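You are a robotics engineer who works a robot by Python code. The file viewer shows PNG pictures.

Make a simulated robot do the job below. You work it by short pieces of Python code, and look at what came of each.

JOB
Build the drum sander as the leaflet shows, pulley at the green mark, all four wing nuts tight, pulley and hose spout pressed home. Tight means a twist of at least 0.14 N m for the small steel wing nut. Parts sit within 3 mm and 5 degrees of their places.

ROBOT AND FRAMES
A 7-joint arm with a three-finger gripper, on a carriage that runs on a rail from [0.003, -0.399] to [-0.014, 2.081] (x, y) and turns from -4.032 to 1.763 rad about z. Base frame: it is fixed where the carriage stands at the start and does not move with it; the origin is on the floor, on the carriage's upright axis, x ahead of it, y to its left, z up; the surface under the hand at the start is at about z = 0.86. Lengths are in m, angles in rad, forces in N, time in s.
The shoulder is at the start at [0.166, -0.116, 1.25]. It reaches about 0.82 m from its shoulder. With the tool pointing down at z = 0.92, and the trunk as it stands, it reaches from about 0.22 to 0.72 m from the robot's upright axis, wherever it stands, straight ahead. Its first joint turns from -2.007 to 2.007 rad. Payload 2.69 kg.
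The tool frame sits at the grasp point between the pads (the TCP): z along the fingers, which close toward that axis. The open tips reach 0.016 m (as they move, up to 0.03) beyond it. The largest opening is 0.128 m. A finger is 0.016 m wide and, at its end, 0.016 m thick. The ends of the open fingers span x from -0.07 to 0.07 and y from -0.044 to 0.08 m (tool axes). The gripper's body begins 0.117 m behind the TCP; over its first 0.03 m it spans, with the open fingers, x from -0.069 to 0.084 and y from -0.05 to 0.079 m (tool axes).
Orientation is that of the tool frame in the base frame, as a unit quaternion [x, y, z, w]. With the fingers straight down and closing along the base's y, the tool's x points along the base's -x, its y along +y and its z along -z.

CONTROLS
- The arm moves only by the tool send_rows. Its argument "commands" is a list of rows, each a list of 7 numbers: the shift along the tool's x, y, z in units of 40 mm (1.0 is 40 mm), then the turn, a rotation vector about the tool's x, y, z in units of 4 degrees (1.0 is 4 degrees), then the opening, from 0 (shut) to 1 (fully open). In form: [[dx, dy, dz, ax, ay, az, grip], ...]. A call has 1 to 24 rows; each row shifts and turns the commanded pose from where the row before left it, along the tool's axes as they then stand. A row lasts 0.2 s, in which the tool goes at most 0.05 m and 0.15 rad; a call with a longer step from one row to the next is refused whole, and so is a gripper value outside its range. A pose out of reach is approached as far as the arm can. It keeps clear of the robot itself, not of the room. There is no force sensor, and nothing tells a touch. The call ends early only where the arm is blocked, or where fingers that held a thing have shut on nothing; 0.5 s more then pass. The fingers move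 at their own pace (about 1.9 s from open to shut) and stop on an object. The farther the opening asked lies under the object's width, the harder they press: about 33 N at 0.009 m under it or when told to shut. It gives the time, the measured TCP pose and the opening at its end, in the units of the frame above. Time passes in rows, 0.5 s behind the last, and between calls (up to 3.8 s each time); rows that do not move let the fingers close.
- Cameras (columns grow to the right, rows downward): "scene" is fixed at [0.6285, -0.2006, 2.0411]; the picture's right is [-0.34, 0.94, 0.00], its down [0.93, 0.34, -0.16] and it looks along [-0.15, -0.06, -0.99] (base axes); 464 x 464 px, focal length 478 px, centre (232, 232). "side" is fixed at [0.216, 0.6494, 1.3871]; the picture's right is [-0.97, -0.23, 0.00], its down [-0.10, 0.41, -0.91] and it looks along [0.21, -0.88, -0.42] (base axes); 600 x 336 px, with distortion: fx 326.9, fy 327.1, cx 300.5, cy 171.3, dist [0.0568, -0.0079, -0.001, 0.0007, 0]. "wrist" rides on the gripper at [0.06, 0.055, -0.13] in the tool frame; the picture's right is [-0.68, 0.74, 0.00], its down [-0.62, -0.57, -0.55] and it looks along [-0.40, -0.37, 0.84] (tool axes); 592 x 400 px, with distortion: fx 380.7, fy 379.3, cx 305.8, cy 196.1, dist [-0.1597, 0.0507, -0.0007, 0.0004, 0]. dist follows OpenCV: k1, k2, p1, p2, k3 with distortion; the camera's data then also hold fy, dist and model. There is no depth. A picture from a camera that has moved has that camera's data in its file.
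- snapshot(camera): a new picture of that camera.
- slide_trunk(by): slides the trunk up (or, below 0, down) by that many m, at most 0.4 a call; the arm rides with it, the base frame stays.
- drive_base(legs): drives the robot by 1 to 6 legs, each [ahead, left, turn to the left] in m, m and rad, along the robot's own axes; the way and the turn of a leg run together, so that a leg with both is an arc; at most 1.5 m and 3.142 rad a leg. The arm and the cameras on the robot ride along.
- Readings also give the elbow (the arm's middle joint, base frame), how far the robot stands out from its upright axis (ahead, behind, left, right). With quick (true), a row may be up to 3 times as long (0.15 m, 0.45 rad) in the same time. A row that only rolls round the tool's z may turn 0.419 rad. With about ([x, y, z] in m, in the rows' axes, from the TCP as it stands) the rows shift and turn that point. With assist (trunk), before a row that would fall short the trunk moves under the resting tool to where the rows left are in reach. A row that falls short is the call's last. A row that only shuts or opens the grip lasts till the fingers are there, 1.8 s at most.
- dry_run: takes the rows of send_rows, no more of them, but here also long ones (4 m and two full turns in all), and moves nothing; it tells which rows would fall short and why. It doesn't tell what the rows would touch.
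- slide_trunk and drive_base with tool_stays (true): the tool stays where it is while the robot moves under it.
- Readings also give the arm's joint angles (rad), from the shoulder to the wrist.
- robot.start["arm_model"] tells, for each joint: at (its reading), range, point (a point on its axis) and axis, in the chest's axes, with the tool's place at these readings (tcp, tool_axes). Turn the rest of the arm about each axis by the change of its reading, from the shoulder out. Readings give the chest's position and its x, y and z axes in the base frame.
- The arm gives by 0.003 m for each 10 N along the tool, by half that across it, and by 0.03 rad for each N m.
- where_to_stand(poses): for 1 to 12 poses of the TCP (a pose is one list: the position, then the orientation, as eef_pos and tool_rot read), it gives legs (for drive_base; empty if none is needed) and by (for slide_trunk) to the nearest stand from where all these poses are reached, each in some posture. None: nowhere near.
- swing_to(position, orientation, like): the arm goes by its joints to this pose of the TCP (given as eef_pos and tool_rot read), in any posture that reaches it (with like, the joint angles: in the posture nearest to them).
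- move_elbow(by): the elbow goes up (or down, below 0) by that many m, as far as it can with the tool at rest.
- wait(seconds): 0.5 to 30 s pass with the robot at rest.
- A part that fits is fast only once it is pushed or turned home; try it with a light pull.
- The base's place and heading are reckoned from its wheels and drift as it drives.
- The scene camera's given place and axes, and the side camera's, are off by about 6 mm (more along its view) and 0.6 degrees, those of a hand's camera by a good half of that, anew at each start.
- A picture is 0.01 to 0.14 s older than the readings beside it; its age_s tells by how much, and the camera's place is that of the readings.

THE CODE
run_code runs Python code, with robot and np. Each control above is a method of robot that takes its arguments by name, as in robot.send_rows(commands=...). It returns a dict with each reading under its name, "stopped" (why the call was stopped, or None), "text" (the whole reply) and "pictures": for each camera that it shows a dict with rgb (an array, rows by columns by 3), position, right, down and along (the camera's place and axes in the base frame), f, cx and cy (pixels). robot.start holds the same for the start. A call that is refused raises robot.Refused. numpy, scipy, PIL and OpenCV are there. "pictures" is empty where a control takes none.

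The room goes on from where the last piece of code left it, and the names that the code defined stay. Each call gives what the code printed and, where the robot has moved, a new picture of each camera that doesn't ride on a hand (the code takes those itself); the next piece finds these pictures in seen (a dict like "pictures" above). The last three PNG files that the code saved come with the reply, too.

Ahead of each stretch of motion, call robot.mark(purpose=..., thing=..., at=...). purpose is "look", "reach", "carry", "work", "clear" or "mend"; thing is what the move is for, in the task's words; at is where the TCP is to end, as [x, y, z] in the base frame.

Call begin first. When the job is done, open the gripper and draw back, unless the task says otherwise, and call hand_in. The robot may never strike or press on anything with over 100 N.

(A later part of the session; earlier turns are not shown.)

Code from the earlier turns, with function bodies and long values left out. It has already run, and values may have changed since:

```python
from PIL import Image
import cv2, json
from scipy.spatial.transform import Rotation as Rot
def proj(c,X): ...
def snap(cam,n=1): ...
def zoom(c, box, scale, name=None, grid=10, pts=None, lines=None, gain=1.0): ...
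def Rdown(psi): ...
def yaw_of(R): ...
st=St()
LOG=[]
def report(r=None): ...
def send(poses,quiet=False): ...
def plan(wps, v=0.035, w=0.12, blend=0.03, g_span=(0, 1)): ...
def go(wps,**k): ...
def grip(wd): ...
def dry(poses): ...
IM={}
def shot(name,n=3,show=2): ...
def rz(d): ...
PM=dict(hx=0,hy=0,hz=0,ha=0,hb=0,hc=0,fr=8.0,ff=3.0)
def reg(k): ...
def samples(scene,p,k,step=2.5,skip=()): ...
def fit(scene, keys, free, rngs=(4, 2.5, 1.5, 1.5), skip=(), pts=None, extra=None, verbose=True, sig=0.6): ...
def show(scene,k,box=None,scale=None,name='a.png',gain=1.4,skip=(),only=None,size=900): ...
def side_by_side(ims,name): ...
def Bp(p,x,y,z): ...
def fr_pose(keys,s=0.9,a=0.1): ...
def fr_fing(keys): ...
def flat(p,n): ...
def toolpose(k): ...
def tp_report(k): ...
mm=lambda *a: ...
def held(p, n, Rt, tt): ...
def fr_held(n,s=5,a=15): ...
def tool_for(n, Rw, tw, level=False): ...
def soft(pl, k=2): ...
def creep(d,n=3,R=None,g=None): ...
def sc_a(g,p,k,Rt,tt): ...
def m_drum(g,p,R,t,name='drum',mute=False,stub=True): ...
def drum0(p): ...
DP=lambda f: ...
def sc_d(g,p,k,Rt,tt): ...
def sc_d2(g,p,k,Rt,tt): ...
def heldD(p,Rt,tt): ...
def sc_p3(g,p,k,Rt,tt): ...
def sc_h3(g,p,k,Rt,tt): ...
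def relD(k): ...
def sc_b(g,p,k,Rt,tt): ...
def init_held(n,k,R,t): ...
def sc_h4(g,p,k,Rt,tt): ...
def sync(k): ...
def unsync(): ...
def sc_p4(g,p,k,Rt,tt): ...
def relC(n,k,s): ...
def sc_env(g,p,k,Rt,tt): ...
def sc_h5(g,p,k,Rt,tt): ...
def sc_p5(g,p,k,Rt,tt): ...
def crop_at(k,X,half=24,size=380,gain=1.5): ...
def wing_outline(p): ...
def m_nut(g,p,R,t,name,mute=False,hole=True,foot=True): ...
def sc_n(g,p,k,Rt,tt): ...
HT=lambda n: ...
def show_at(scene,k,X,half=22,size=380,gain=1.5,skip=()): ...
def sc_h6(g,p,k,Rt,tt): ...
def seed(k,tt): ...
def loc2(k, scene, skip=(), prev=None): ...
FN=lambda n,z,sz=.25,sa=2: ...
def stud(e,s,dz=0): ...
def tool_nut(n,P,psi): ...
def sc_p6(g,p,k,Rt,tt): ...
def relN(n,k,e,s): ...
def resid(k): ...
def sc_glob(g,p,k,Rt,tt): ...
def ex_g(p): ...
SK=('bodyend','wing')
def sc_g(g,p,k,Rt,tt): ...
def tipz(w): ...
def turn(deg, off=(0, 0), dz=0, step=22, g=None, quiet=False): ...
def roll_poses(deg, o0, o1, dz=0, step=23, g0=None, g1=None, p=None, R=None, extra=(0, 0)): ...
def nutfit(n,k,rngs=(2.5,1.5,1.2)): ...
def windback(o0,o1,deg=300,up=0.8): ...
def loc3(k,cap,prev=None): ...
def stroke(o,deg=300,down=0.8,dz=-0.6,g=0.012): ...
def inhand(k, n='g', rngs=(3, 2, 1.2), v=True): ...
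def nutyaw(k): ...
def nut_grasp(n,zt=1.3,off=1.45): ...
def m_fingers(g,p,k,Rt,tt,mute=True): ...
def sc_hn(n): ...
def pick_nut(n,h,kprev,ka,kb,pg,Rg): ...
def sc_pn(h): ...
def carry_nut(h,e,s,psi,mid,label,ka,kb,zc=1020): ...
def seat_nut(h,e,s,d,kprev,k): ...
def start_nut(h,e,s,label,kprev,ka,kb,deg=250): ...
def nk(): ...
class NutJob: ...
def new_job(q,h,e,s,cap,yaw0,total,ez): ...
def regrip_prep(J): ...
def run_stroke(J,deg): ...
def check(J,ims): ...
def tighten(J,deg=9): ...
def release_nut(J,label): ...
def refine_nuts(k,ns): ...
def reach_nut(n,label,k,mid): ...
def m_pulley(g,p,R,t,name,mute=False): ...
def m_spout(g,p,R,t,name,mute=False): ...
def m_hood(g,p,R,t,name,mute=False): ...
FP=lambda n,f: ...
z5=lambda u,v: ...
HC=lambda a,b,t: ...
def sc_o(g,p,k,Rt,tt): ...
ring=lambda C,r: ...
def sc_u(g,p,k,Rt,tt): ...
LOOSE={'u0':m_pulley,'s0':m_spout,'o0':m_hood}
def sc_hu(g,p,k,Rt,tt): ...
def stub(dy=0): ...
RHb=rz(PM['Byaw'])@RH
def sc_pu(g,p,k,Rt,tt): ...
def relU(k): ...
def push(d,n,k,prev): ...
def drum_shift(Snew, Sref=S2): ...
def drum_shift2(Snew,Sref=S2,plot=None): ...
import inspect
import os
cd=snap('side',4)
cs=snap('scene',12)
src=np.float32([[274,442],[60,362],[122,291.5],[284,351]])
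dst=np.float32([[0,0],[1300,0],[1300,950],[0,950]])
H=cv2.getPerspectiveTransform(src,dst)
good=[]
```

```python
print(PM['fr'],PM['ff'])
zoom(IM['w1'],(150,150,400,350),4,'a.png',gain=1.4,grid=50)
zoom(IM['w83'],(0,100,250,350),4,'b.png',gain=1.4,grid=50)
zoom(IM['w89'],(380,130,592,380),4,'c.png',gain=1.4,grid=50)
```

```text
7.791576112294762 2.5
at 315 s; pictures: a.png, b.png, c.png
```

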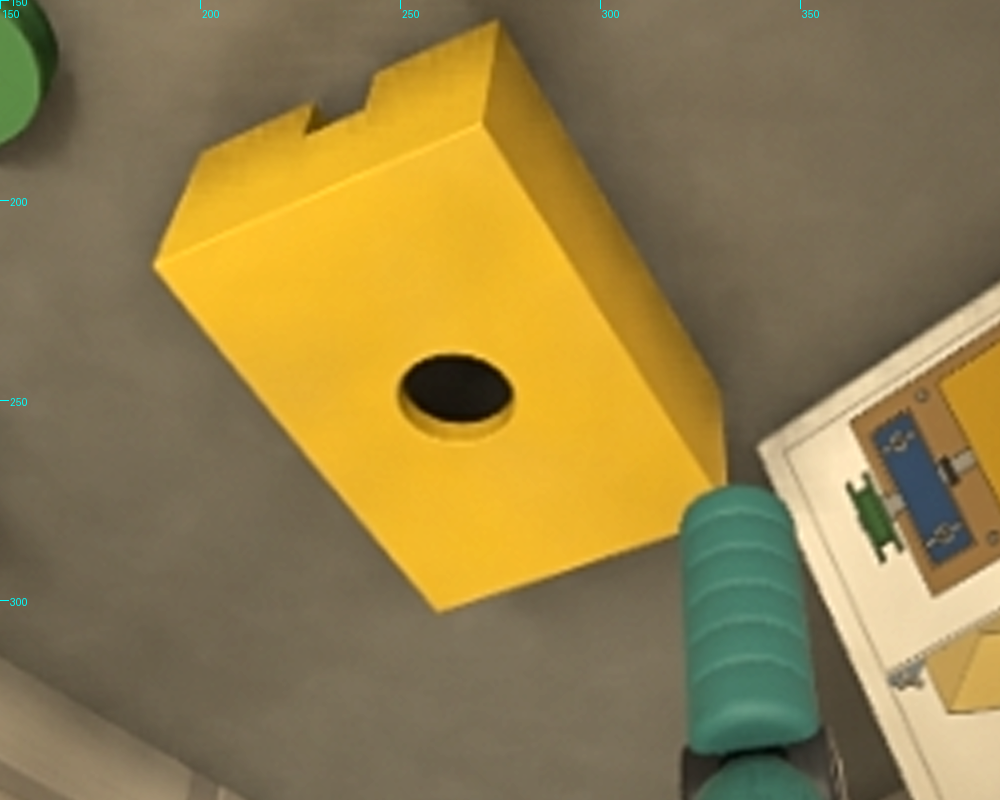

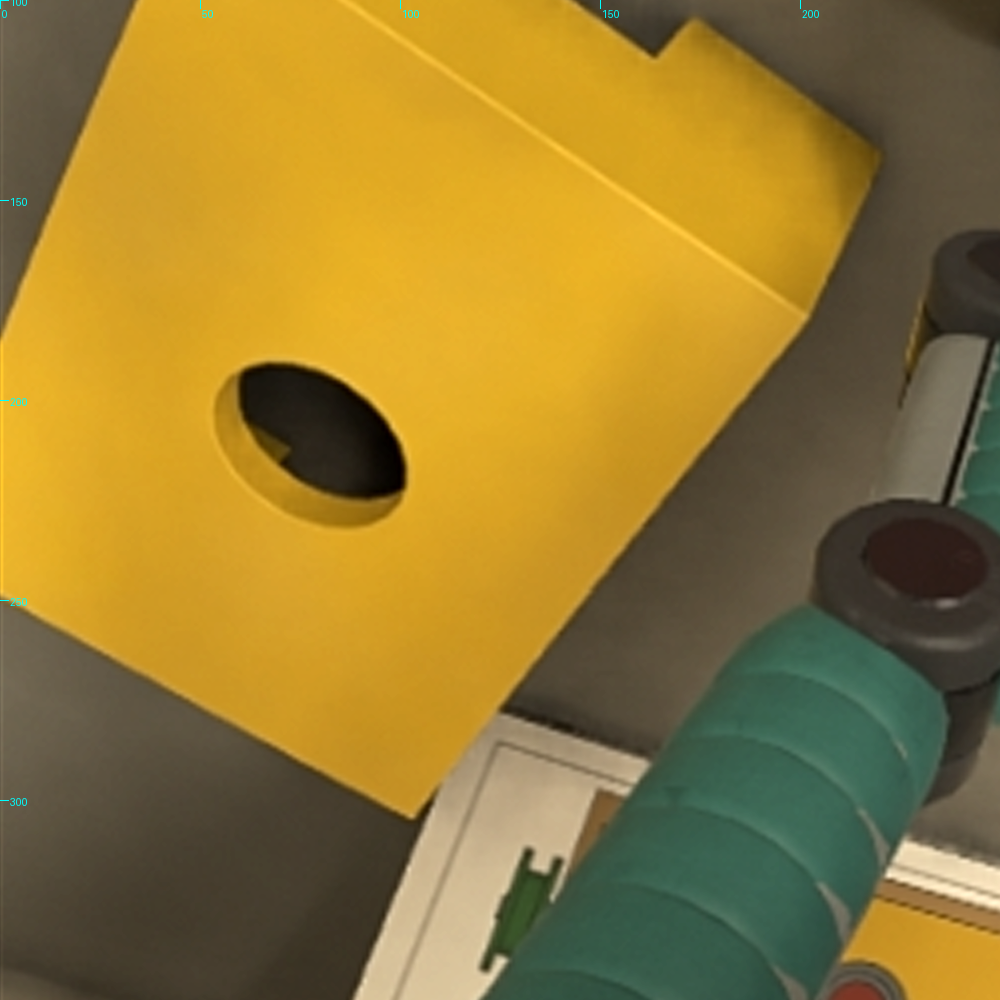

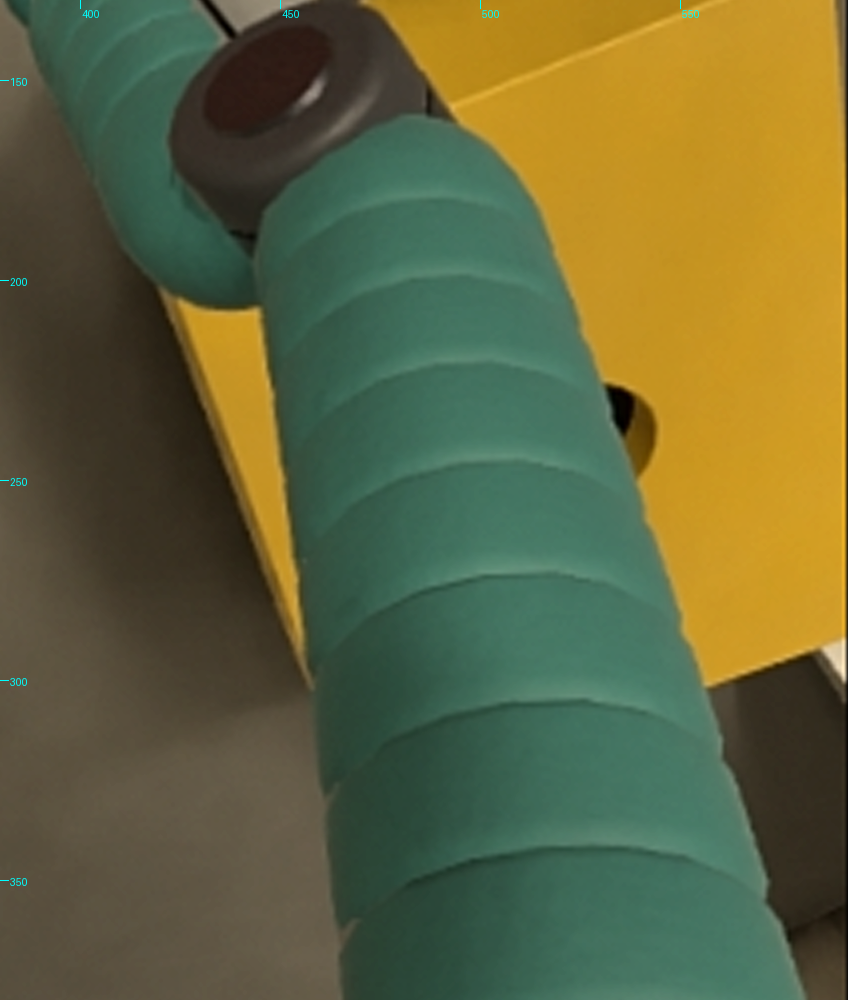

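```python
Rh_,th_=flat(PM,'o0')
rG=(PM['ob']+8-(PM['orr']-8))/1.5; offG=PM['orr']-8+rG; print('r',rG,'w',2*(rG-8),'offset',offG)
psiH=PM['o0yaw']+90+30; pH=th_+Rh_@np.array([0,-offG,0]); zH=PM['zt']+PM['oh']-12+tipz(2*(rG-8)); print(psiH,pH,zH)
def Rtl(a,psi): return Rot.from_euler('x',a,degrees=True).as_matrix()@Rdown(psi)
print(np.round(Rtl(90,0),3),np.round(RHb,3),st.cp)
class Tmp: pass
sv=(st.cp.copy(),st.cR.copy(),st.g)
st.g=.072/.128
wp1=[(mm(392.5,-463,932.5),RHb,.072),(mm(396,-470,968),Rtl(72,0),.072)]
pl1=plan(wp1,v=.02,w=.11,blend=.006)
st.cp,st.cR,st.g=pl1[-1]
wp2=[(mm(445,-515,1005),Rtl(32,40),.076),(mm(pH[0],pH[1],985),Rdown(psiH),.078)]
pl2=soft(plan(wp2,v=.03,w=.13))
st.cp,st.cR,st.g=sv
print(len(pl1),len(pl2))
def clear_report(pl):
    for p,R,g in pl:
        p=p*1000; w=g*128; r=w/2+8; tz=tipz(w); wc=p-280*R[:,2]
        pts=[]
        for a in (90,210,330):
            u=rz(a)@np.array([1,0,0.])
            for z in np.linspace(tz-8,-110,12): pts.append((p+R@(u*(r+(0 if z>tz-32 else 7))+[0,0,z]),8))
        pts+= [(p+R@np.array([60,55,-135.]),25),(p+R@np.array([-50,0,-140.]),28)]+[(p+R@np.array([0,0,z]),55) for z in (-160,-200,-240,-280)]
        dP=min(np.hypot(max(0,np.hypot(q[0]-392.4,q[2]-931.8)-29),max(0,abs(q[1]+415)-9))-rr for q,rr in pts)
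        dH=min(np.linalg.norm(np.maximum(0,np.abs(Rh_.T@(q-th_)-[0,0,30.5])-[83.2,55,30.5]))-rr for q,rr in pts)
        dS=min(np.hypot(max(0,np.hypot(q[0]-454.2,q[1]+701.3)-22),max(0,q[2]-914))-rr for q,rr in pts)
        dW=min(q[1]+808-rr for q,rr in pts)
        print(np.round(p),'pulley %.0f hood %.0f spout %.0f wall %.0f'%(dP,dH,dS,dW))
clear_report(pl1+pl2)
r=dry((pl1+pl2)[1::2][:23]+[pl2[-1]])
```

```text
r 35.43263728701592 w 54.865274574031844 offset 45.27526133991337
103.29229364446113 [ 541.42494401 -536.31732866  859.74794635] 938.8755464317157
[[-1.  0.  0.]
 [ 0.  0.  1.]
 [ 0.  1. -0.]] [[-1.     0.    -0.006]
 [-0.006  0.     1.   ]
 [ 0.     1.     0.   ]] [ 0.39320577 -0.43683462  0.93208618]
6 21
[ 393. -444.  932.] pulley 6 hood 14 spout -11 wall 29
[ 393. -459.  933.] pulley 12 hood 14 spout -13 wall 14
[ 393. -465.  942.] pulley 16 hood 14 spout 6 wall 9
[ 395. -467.  954.] pulley 20 hood 19 spout 36 wall 11
[ 396. -469.  963.] pulley 23 hood 27 spout 59 wall 14
[ 396. -470.  968.] pulley 25 hood 30 spout 71 wall 17
[ 399. -472.  970.] pulley 29 hood 31 spout 77 wall 18
[ 404. -477.  974.] pulley 38 hood 34 spout 87 wall 20
[ 410. -483.  979.] pulley 42 hood 33 spout 102 wall 26
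[ 416. -489.  983.] pulley 45 hood 35 spout 117 wall 34
[ 423. -494.  988.] pulley 48 hood 40 spout 133 wall 44
[ 429. -500.  993.] pulley 51 hood 46 spout 138 wall 55
[ 435. -506.  998.] pulley 55 hood 50 spout 137 wall 68
[ 442. -512. 1002.] pulley 59 hood 47 spout 134 wall 82
[ 450. -516. 1004.] pulley 63 hood 45 spout 129 wall 95
[ 460. -518. 1002.] pulley 66 hood 43 spout 125 wall 106
[ 470. -520. 1000.] pulley 71 hood 43 spout 123 wall 118
[ 480. -523.  998.] pulley 77 hood 43 spout 123 wall 132
[ 490. -525.  996.] pulley 84 hood 42 spout 124 wall 145
[ 500. -527.  994.] pulley 92 hood 42 spout 126 wall 159
[ 510. -529.  992.] pulley 102 hood 41 spout 130 wall 174
[ 520. -531.  990.] pulley 113 hood 40 spout 137 wall 176
[ 529. -534.  987.] pulley 124 hood 39 spout 144 wall 176
[ 537. -535.  986.] pulley 134 hood 37 spout 141 wall 176
[ 540. -536.  985.] pulley 138 hood 36 spout 139 wall 176
[ 541. -536.  985.] pulley 138 hood 36 spout 139 wall 176
[ 541. -536.  985.] pulley 138 hood 36 spout 139 wall 176
every row is in reach
at 315 s; pictures: scene, side
```

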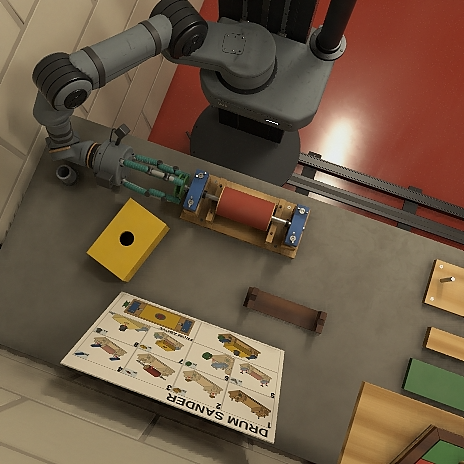

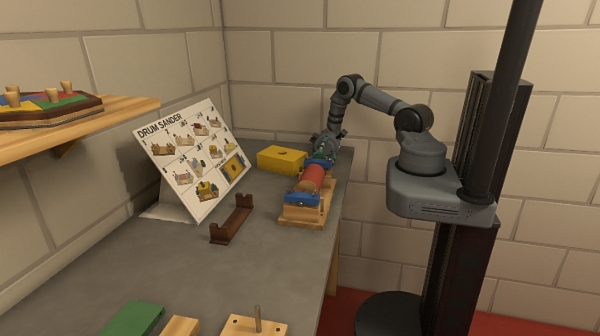

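```python
for p,R,g,r in LOG[-26:]:
    print(np.round(p*1000,1),'tilt %.1f'%np.degrees(np.arccos(-R[2,2])),'w %.0f'%(g*128),r['clock'],r['elbow'])
cs=snap('scene',6)
a=zoom(cs,(35,115,135,205),7,gain=1.6,pts=[mm(454.2,-701.3,913.4)]); b=zoom(robot.start['pictures']['scene'],(35,115,135,205),7,gain=1.6,pts=[mm(454.2,-701.3,913.4)])
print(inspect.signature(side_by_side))
side_by_side([a,b],'a.png')
```

```text
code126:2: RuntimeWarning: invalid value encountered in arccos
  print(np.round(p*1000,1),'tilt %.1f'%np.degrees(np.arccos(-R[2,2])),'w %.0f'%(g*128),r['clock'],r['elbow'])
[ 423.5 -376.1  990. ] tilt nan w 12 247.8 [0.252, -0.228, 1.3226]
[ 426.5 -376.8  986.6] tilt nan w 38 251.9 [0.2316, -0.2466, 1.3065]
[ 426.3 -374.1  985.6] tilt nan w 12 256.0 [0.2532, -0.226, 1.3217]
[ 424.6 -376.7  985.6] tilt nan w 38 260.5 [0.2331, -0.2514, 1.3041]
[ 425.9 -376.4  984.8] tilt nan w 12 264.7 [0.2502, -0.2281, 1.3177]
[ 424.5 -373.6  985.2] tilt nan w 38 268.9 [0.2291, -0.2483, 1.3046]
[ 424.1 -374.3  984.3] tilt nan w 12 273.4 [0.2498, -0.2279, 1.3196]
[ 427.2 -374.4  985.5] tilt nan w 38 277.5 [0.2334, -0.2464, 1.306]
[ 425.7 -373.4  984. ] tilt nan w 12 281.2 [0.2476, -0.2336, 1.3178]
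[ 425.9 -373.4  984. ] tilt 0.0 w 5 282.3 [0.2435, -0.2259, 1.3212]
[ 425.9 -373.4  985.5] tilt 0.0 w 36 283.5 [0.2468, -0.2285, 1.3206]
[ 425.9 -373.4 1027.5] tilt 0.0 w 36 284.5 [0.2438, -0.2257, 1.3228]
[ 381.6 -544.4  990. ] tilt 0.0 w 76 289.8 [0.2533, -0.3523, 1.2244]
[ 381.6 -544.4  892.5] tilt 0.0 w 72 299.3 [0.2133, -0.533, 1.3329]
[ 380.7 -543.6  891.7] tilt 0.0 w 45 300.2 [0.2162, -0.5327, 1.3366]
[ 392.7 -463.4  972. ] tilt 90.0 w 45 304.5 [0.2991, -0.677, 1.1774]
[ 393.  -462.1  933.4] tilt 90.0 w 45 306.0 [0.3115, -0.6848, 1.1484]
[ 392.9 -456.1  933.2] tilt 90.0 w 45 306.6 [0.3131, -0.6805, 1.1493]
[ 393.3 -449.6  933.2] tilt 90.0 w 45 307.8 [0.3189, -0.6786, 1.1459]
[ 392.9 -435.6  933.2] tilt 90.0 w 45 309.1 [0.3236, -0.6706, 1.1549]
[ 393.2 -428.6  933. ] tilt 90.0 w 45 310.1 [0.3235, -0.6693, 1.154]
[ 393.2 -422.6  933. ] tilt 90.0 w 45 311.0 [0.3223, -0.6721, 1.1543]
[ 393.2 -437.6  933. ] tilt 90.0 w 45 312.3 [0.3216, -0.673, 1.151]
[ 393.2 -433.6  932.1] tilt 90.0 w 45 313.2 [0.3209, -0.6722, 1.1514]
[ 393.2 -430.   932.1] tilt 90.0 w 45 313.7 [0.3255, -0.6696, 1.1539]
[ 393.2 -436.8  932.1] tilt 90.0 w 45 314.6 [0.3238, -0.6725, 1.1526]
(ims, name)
at 315 s; pictures: a.png
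```

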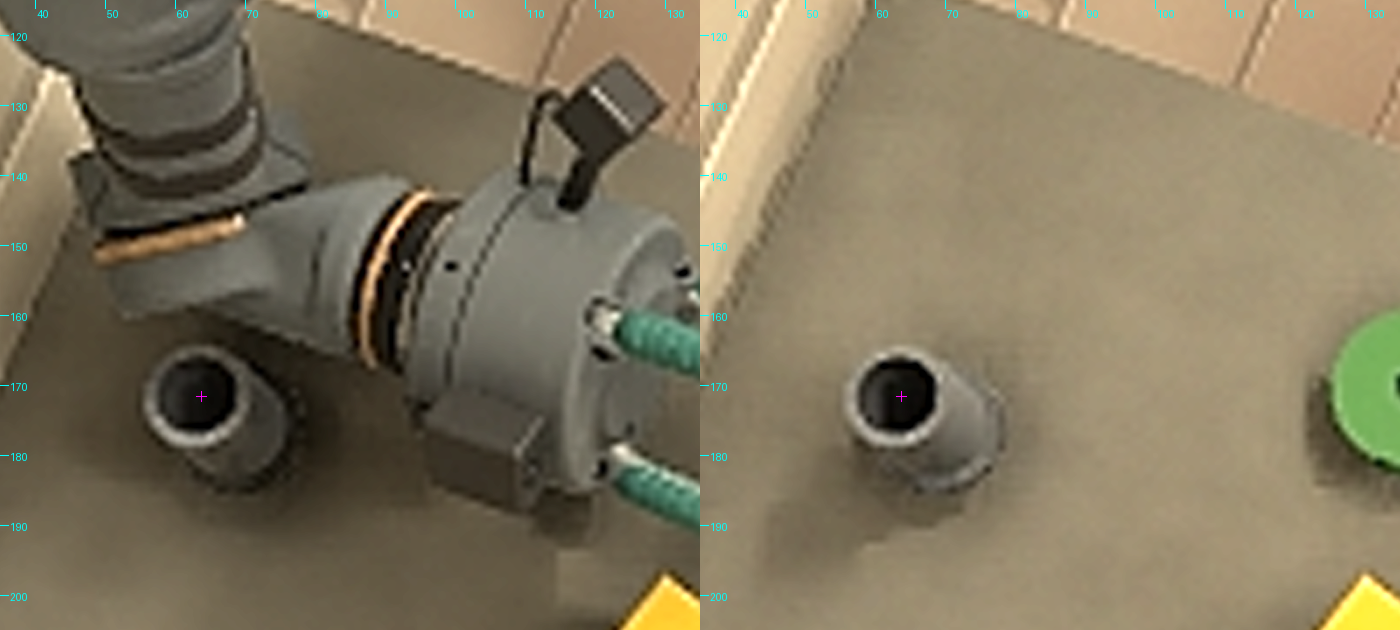

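```python
robot.mark(purpose='clear',thing='pulley',at=[0.393,-0.467,0.968])
grip(.072)
shot('w134',show=0)
pl1=plan([(mm(393,-460,933),RHb,None),(mm(393,-467,968),Rtl(74,0),None)],v=.016,w=.10,blend=.006)
send(pl1)
shot('w135')
```

```text
t 315.4 stop None pos [ 393.2 -438.7  931.4] yaw -180.0 err mm [-0.  -1.9 -0.7] deg [-0.  -0.  -0.2] w 72.0 q [1.426, -0.869, 1.162, 1.752, 0.312, 2.086, -2.089] chest z 1.0696
t 317.0 stop None pos [ 392.3 -468.3  967.8] yaw 0.2 err mm [-0.7 -1.3 -0.2] deg [-0.26 -0.11 -0.23] w 72.0 q [1.508, -0.927, 0.852, 1.789, 0.314, 1.922, -1.778] chest z 1.0714
at 317 s; pictures: scene, side, w_w135.png
```

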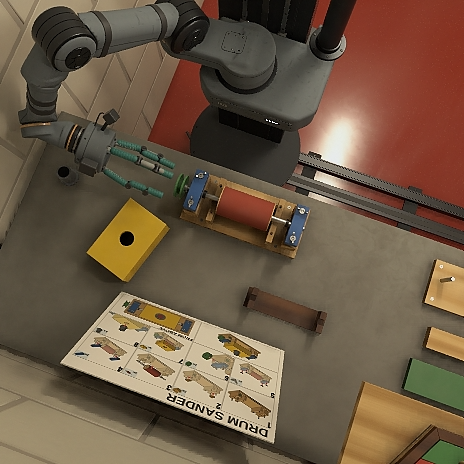

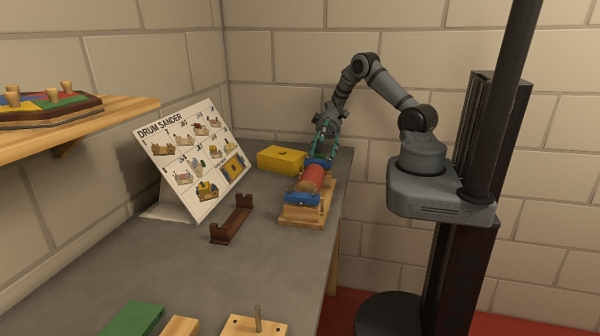

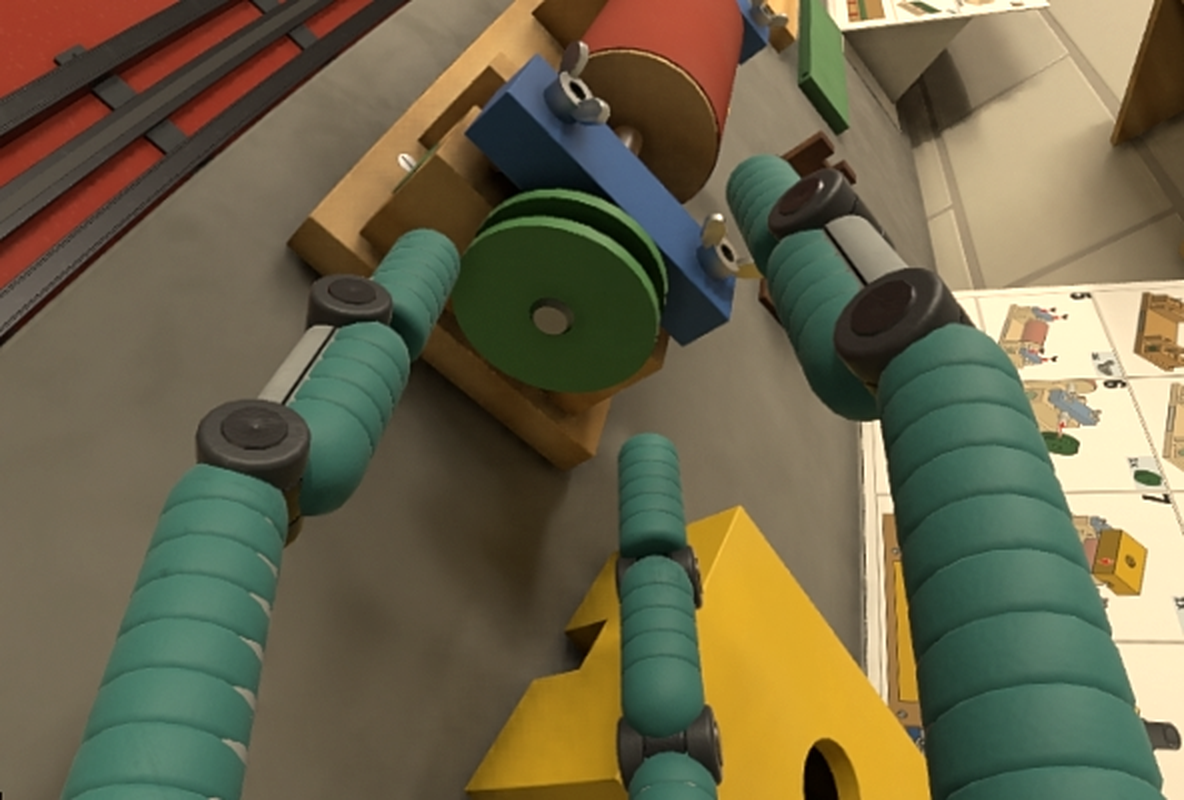

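```python
print(drum_shift2(snap('scene',4)))
robot.mark(purpose='reach',thing='hood',at=[pH[0]/1000,pH[1]/1000,zH/1000])
wp2=[(mm(445,-515,1005),Rtl(32,40),.076),(mm(pH[0]-6,pH[1]+1,985),Rdown(psiH-3),.078),(mm(pH[0],pH[1],962),Rdown(psiH),.078)]
pl2=soft(plan(wp2,v=.025,w=.13,blend=.015))
send(pl2)
shot('w136')
```

```text
[np.float64(0.0), np.float64(0.0), np.float64(-1.0), np.float64(0.0)]
t 321.6 stop None pos [ 539.6 -539.   963.5] yaw 103.2 err mm [-1.8 -2.7  1.5] deg [-0.18  0.14 -0.06] w 78.1 q [1.171, -1.122, 0.581, 1.353, -0.415, 1.433, -2.262] chest z 1.0718
at 322 s; pictures: scene, side, w_w136.png
```

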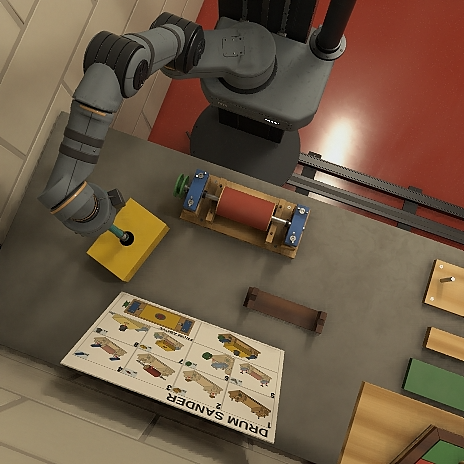

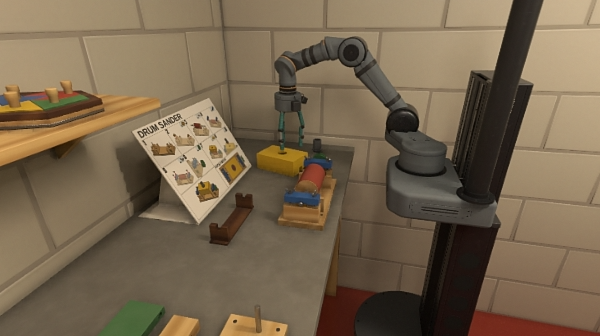

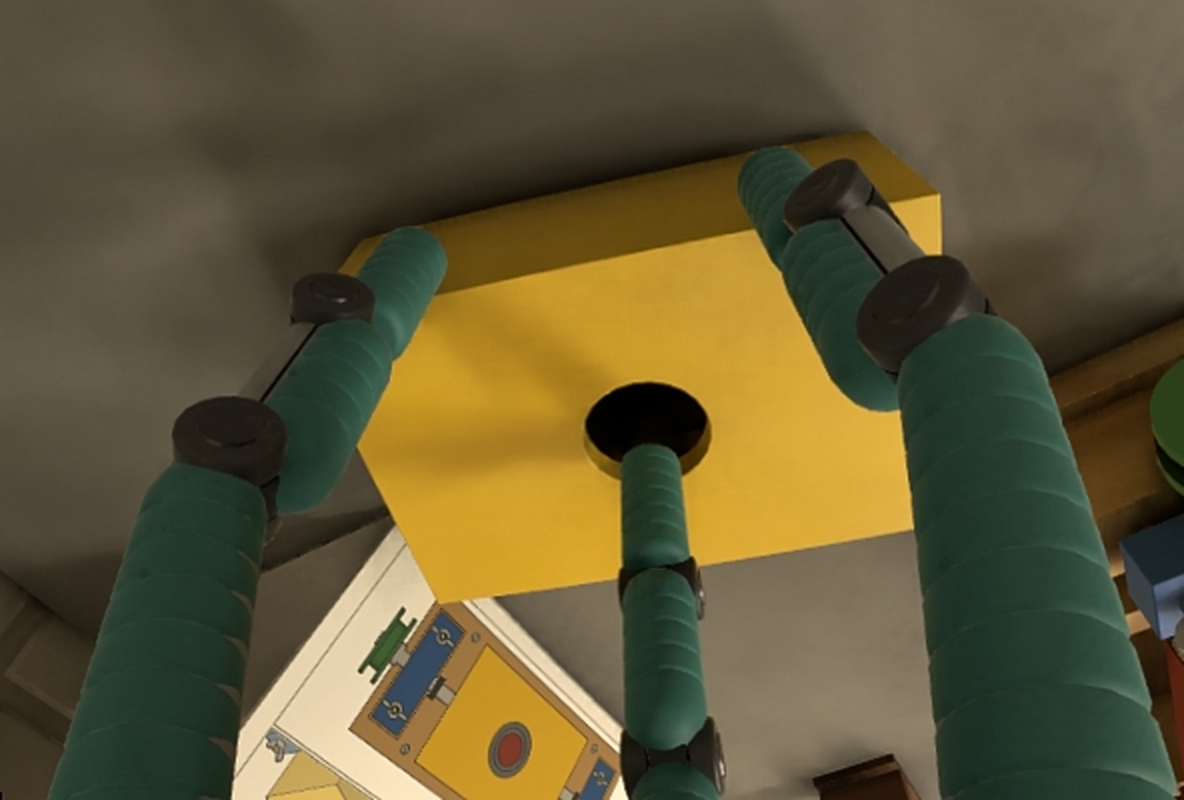

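```python
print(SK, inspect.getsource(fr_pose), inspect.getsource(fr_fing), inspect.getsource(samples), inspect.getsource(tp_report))
def m_hood(g,p,R,t,name,mute=False):
    g.frame(R,t,name,mute); a,b,h,w,nh=p['oa'],p['ob'],p['oh'],p['onw'],p['onh']
    g.box((-a,-b,0),(a,b,h),bottom=False); g.circ((p['ohx'],p['ohy'],h),p['orr'],'hole')
    for s in (1,-1):
        g.poly([(-a,s*w,0),(-a,s*b,0),(a,s*b,0),(a,s*w,0)],'bot',closed=False); g.poly([(s*a,-w,0),(s*a,-w,nh),(s*a,w,nh),(s*a,w,0)],'notch',closed=False)
PM['ohx']=PM['ohy']=0.; LOOSE['o0']=m_hood
def sc_o(g,p,k,Rt,tt):
    m_fingers(g,p,k,Rt,tt,False); m_hood(g,p,*flat(p,'o0'),'o0')
loc2('w136',sc_o,skip=SK)
show(sc_u,'w136',(0,0,592,400),2,'a.png')
```

```text
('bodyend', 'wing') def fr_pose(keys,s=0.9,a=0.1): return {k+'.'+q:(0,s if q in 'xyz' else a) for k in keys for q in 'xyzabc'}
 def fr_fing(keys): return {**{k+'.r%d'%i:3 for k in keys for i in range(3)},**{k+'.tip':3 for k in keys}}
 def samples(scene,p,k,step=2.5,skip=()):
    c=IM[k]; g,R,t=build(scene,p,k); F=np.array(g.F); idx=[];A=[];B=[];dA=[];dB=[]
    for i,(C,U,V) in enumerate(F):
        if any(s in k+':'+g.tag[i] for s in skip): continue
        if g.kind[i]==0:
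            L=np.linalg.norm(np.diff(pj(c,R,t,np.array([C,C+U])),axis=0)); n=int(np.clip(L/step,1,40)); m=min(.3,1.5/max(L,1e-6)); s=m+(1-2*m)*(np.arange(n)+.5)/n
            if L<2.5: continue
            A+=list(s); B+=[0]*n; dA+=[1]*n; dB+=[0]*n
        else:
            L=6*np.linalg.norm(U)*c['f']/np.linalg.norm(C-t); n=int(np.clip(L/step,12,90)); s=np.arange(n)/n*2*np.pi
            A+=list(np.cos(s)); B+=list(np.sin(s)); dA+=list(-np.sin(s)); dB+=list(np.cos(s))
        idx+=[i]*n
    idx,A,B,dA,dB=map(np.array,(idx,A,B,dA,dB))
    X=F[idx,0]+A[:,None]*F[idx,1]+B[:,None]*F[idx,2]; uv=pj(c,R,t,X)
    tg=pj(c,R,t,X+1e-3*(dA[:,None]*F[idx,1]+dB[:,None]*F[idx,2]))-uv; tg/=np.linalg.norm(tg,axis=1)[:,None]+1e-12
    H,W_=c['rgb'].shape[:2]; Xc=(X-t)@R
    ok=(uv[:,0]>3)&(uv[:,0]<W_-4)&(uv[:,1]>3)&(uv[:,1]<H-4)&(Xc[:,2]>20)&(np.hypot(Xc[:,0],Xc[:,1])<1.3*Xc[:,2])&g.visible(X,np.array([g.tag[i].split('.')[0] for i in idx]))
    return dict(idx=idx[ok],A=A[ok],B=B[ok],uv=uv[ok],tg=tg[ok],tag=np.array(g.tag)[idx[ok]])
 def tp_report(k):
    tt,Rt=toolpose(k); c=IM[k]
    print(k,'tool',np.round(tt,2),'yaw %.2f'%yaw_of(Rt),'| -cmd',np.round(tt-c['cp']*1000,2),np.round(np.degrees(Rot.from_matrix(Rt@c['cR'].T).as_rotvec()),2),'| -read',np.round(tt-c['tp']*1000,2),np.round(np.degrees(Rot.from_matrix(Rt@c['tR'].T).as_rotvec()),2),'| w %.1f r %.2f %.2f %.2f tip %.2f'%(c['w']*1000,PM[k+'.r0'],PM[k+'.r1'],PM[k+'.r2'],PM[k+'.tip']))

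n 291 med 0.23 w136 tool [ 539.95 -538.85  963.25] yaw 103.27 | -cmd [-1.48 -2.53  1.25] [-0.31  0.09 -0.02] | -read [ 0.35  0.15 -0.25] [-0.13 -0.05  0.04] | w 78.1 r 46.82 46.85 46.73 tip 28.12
at 322 s; pictures: a.png
```

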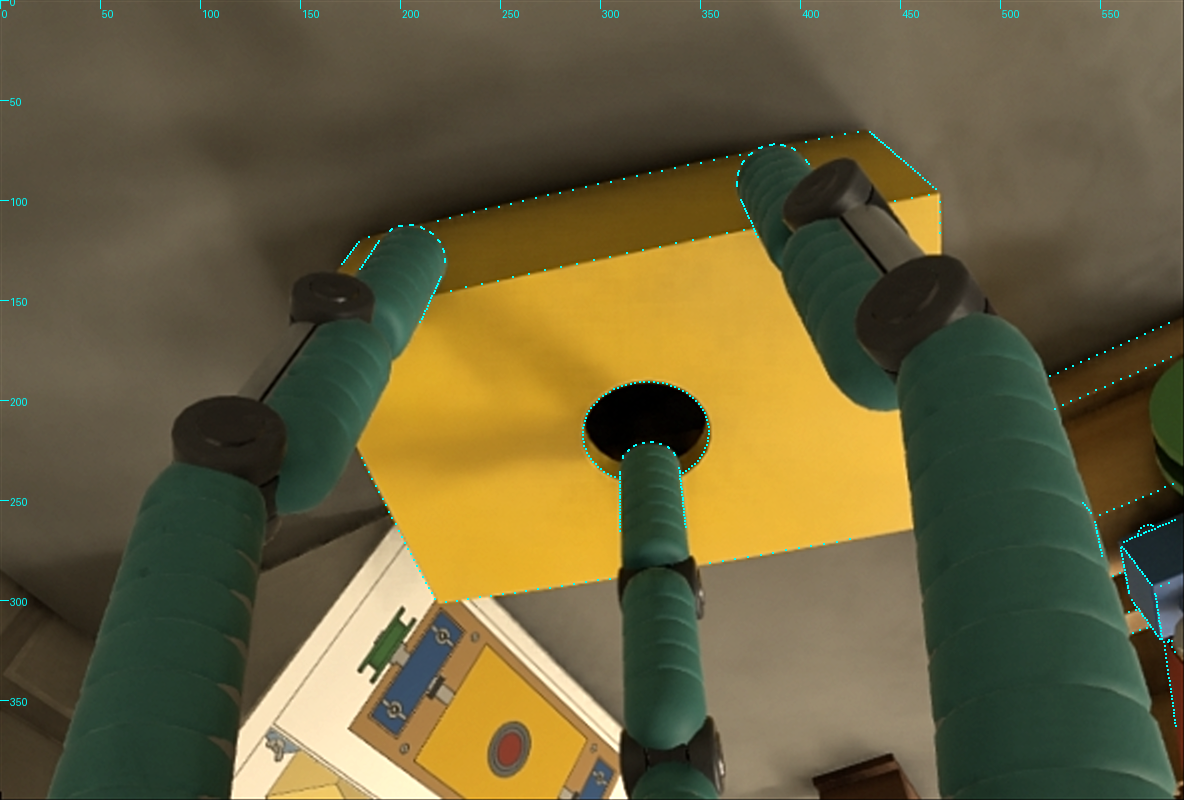

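```python
tg=np.array([pH[0]+.4,pH[1]+.8,zH])
creep(tg-st.cp*1000,5)
shot('w137',show=0); loc2('w137',sc_o,skip=SK,prev='w136')
tt,Rt=toolpose('w137'); print(Rh_.T@(tt-th_))
show(sc_u,'w137',(120,40,500,330),3,'a.png')
```

```text
t 322.9 stop None pos [ 542.7 -537.9  941.6] yaw 103.2 err mm [ 0.9 -2.4  2.7] deg [-0.18  0.14 -0.06] w 78.1 q [1.189, -1.141, 0.62, 1.379, -0.386, 1.353, -2.229] chest z 1.0718
n 275 med 0.25 w137 tool [ 542.23 -538.55  940.96] yaw 103.26 | -cmd [ 0.4  -3.03  2.09] [-0.31  0.12 -0.04] | -read [-0.47 -0.65 -0.64] [-0.13 -0.03  0.02] | w 78.1 r 46.74 46.79 46.75 tip 28.27
[  1.40926085 -47.18221698  81.21482809]
at 323 s; pictures: scene, side, a.png
```

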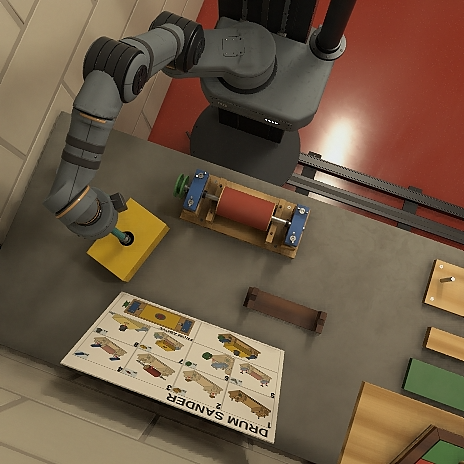

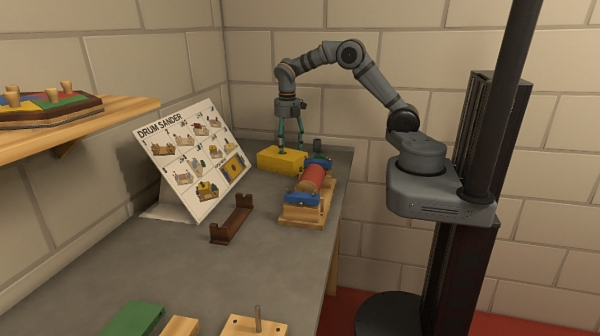

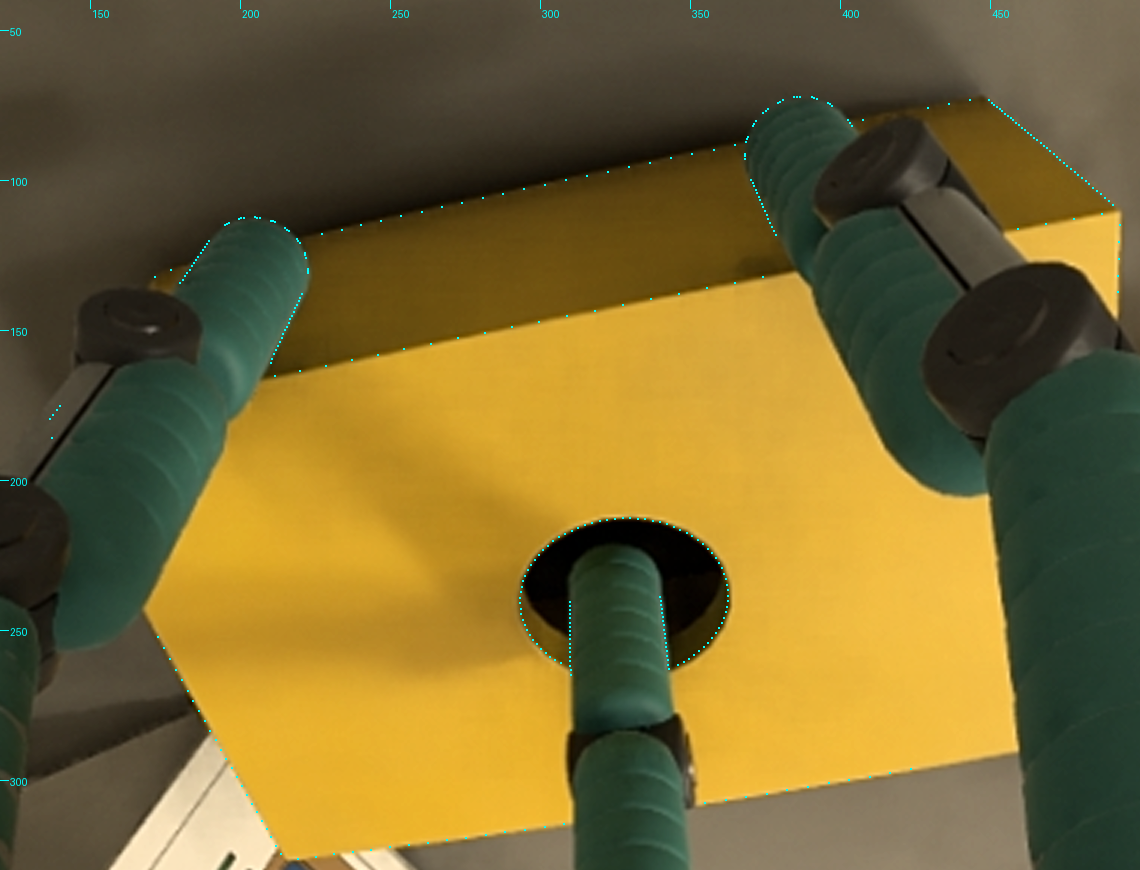

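```python
d=Rh_@np.array([-1.4,1.9,-2.6])*.8
creep(d,3,g=.064)
grip(.042)
shot('w138',show=0); loc2('w138',sc_o,skip=SK,prev='w137')
tt,Rt=toolpose('w138'); print(Rh_.T@(tt-th_))
show(sc_u,'w138',(120,40,500,330),3,'a.png')
```

```text
t 323.6 stop None pos [ 540.  -535.9  937.3] yaw 103.3 err mm [-1.2 -2.2  0.5] deg [-0.05 -0.25  0.03] w 64.0 q [1.199, -1.159, 0.616, 1.395, -0.375, 1.328, -2.215] chest z 1.0718
t 324.6 stop None pos [ 540.1 -536.6  937.6] yaw 103.3 err mm [-1.1 -2.9  0.8] deg [-0.05 -0.25  0.03] w 53.5 q [1.199, -1.159, 0.616, 1.395, -0.377, 1.328, -2.215] chest z 1.0718
n 294 med 0.20 w138 tool [ 540.09 -537.18  938.51] yaw 103.38 | -cmd [-1.1  -3.45  1.72] [-0.24 -0.17  0.08] | -read [-0.01 -0.58  0.91] [-0.19  0.08  0.05] | w 53.5 r 34.48 34.42 34.45 tip 29.68
[ -1.02666407 -46.4892328   78.76560892]
at 325 s; pictures: scene, side, a.png
```

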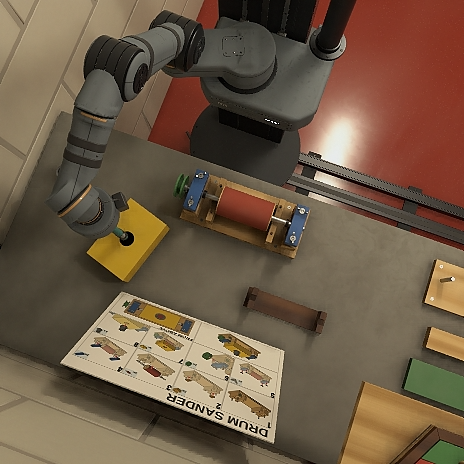

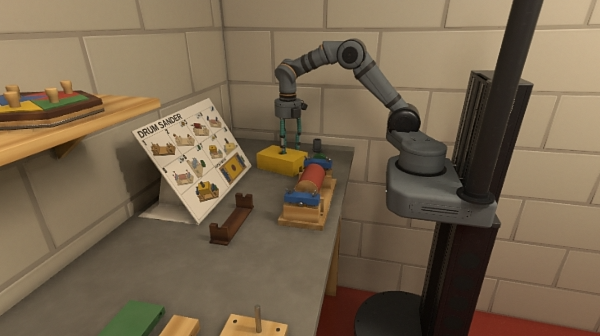

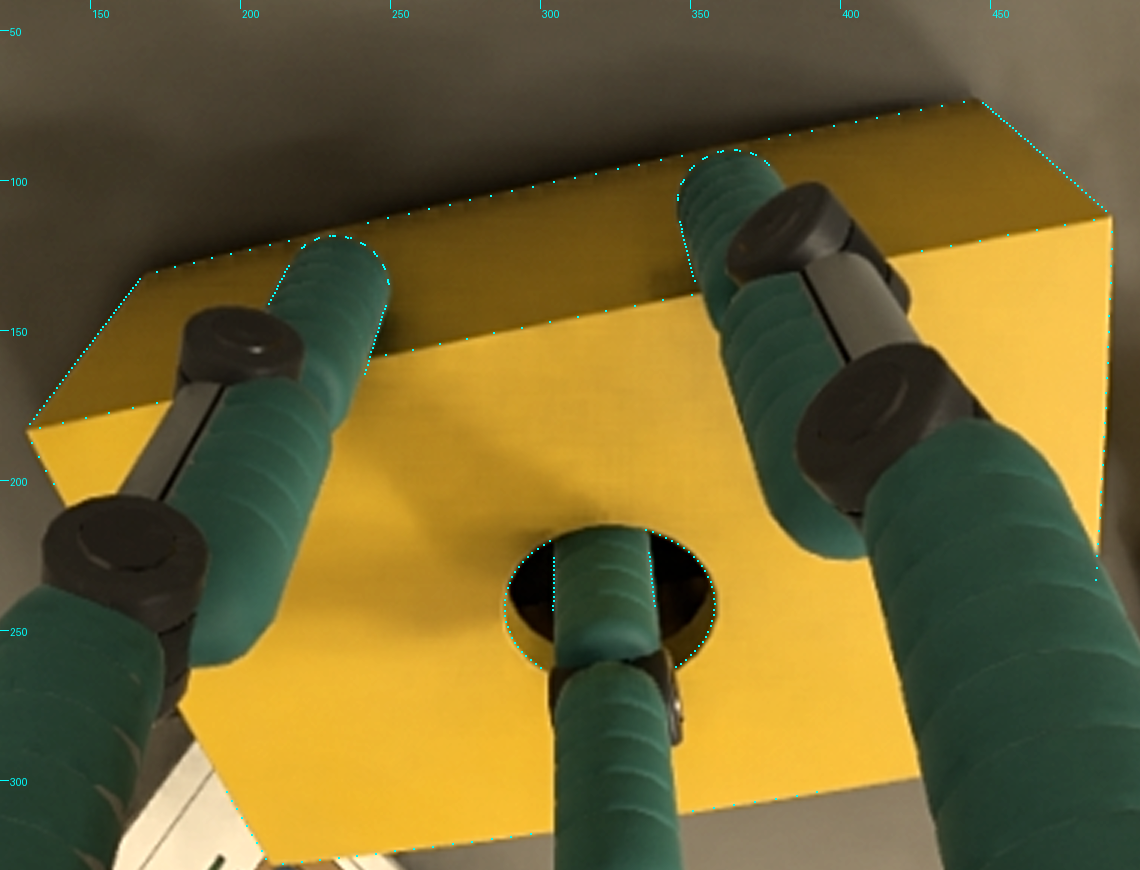

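```python
init_held('ho','w138',*flat(PM,'o0')); del LOOSE['o0']
def sc_ho(g,p,k,Rt,tt):
    m_fingers(g,p,k,Rt,tt,False); m_hood(g,p,*held(p,'ho',Rt,tt),'ho')
RwH=rz(PM['Byaw']-90); twH=Bp(PM,0,0,PM['Wh'])
pT,RT=tool_for('ho',RwH,twH); print(pT,yaw_of(RT))
robot.mark(purpose='carry',thing='hood',at=list(pT/1000))
go([(st.cp+mm(0,0,22),None,None)],v=.012)
shot('w139',show=0); reg('w139')
fit(sc_ho,['w139'],{**fr_held('ho',3,4),**fr_fing(['w139'])},rngs=(6,4,2.5,1.5,1.2),verbose=('ho',))
show(sc_ho,'w139',(120,40,500,330),3,'a.png')
```

```text
ho [ 4.0090e+01 -2.4030e+01 -7.8620e+01  1.1000e-01 -2.7000e-01 -1.2008e+02]
[ 345.11777979 -250.05771878 1001.15957365] 30.44789870109835
t 325.7 stop None pos [ 540.6 -536.7  958.9] yaw 103.3 err mm [-0.6 -3.   0.1] deg [-0.3  -0.2   0.03] w 53.5 q [1.168, -1.122, 0.579, 1.37, -0.408, 1.407, -2.246] chest z 1.0718
w139:n296/0.21px
hox=40.03(0.08)  hoy=-24.02(0.07)  hoz=-78.62(0.09)  hoa=0.11(0.09)  hob=-0.24(0.08)  hoc=-120.09(0.06)
at 326 s; pictures: scene, side, a.png
```

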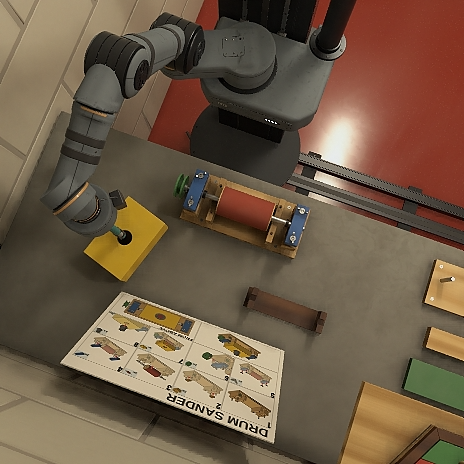

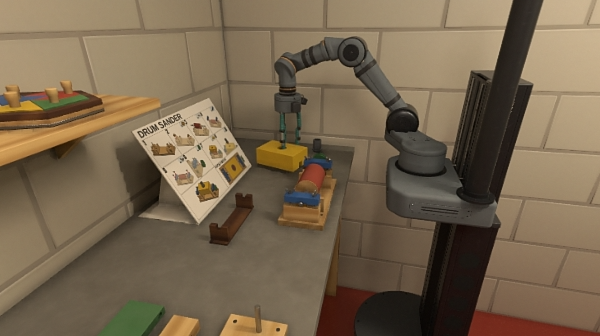

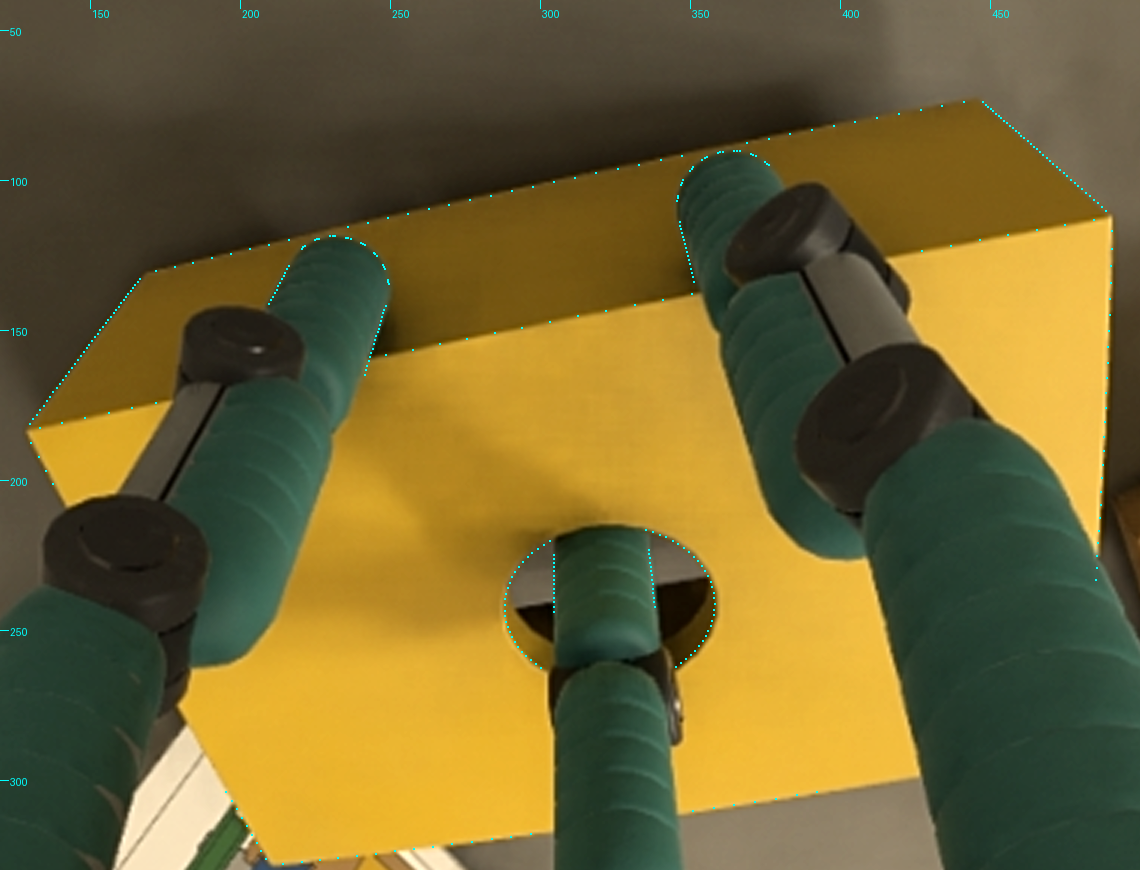

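```python
wp=[(mm(530,-528,1072),Rdown(psiH-6),None),(mm(pT[0],pT[1],1072),RT,None),(mm(pT[0],pT[1],pT[2]+40),RT,None)]
plH=soft(plan(wp,v=.026,w=.11,blend=.03))
for p,R,g in plH:
    Rw,tw=held(PM,'ho',R,p*1000); C=np.array([tw+Rw@np.array([a*83.2,b*55,0]) for a in (1,-1) for b in (1,-1)])
    print(np.round(p*1000),'bottom %.0f'%C[:,2].min(),'x %.0f..%.0f y %.0f..%.0f'%(C[:,0].min(),C[:,0].max(),C[:,1].min(),C[:,1].max()))
r=dry(plH[1::2]+[(pT/1000,RT,st.g)])
```

```text
[ 540. -533.  969.] bottom 890 x 459..651 y -566..-412
[ 538. -532.  988.] bottom 909 x 457..650 y -567..-410
[ 536. -531. 1013.] bottom 934 x 455..649 y -567..-408
[ 533. -530. 1037.] bottom 958 x 453..648 y -568..-405
[ 530. -526. 1059.] bottom 979 x 450..646 y -565..-401
[ 521. -514. 1070.] bottom 991 x 443..641 y -558..-387
[ 508. -495. 1072.] bottom 993 x 433..632 y -545..-366
[ 495. -475. 1072.] bottom 993 x 423..622 y -531..-344
[ 481. -454. 1072.] bottom 993 x 413..611 y -515..-324
[ 467. -434. 1072.] bottom 993 x 404..599 y -500..-304
[ 454. -413. 1072.] bottom 993 x 395..586 y -483..-285
[ 440. -393. 1072.] bottom 993 x 386..571 y -467..-267
[ 426. -372. 1072.] bottom 993 x 378..556 y -449..-250
[ 413. -352. 1072.] bottom 993 x 370..540 y -432..-234
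[ 399. -331. 1072.] bottom 993 x 363..523 y -413..-219
[ 385. -311. 1072.] bottom 993 x 356..505 y -394..-205
[ 372. -290. 1072.] bottom 993 x 349..486 y -374..-192
[ 358. -270. 1072.] bottom 993 x 342..467 y -354..-179
[ 347. -253. 1068.] bottom 989 x 338..449 y -337..-170
[ 345. -250. 1051.] bottom 972 x 336..447 y -334..-167
[ 345. -250. 1045.] bottom 966 x 336..447 y -334..-167
[ 345. -250. 1042.] bottom 963 x 336..447 y -334..-167
[ 345. -250. 1041.] bottom 962 x 336..447 y -334..-167
every row is in reach
at 326 s; pictures: scene, side
```

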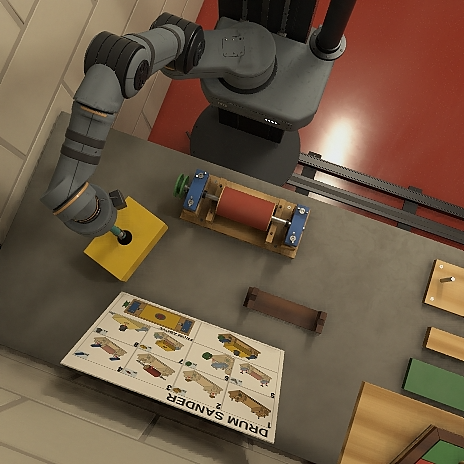

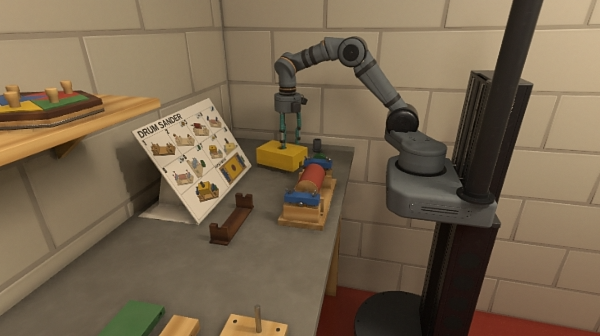

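```python
send(plH)
shot('w140')
```

```text
t 330.8 stop None pos [ 345.4 -253.1 1039.5] yaw 30.4 err mm [ 0.3 -3.  -1.7] deg [-0.06 -0.38 -0.07] w 53.5 q [0.827, -1.758, 0.089, 1.775, -0.45, 1.52, -0.042] chest z 1.0691
at 331 s; pictures: scene, side, w_w140.png
```

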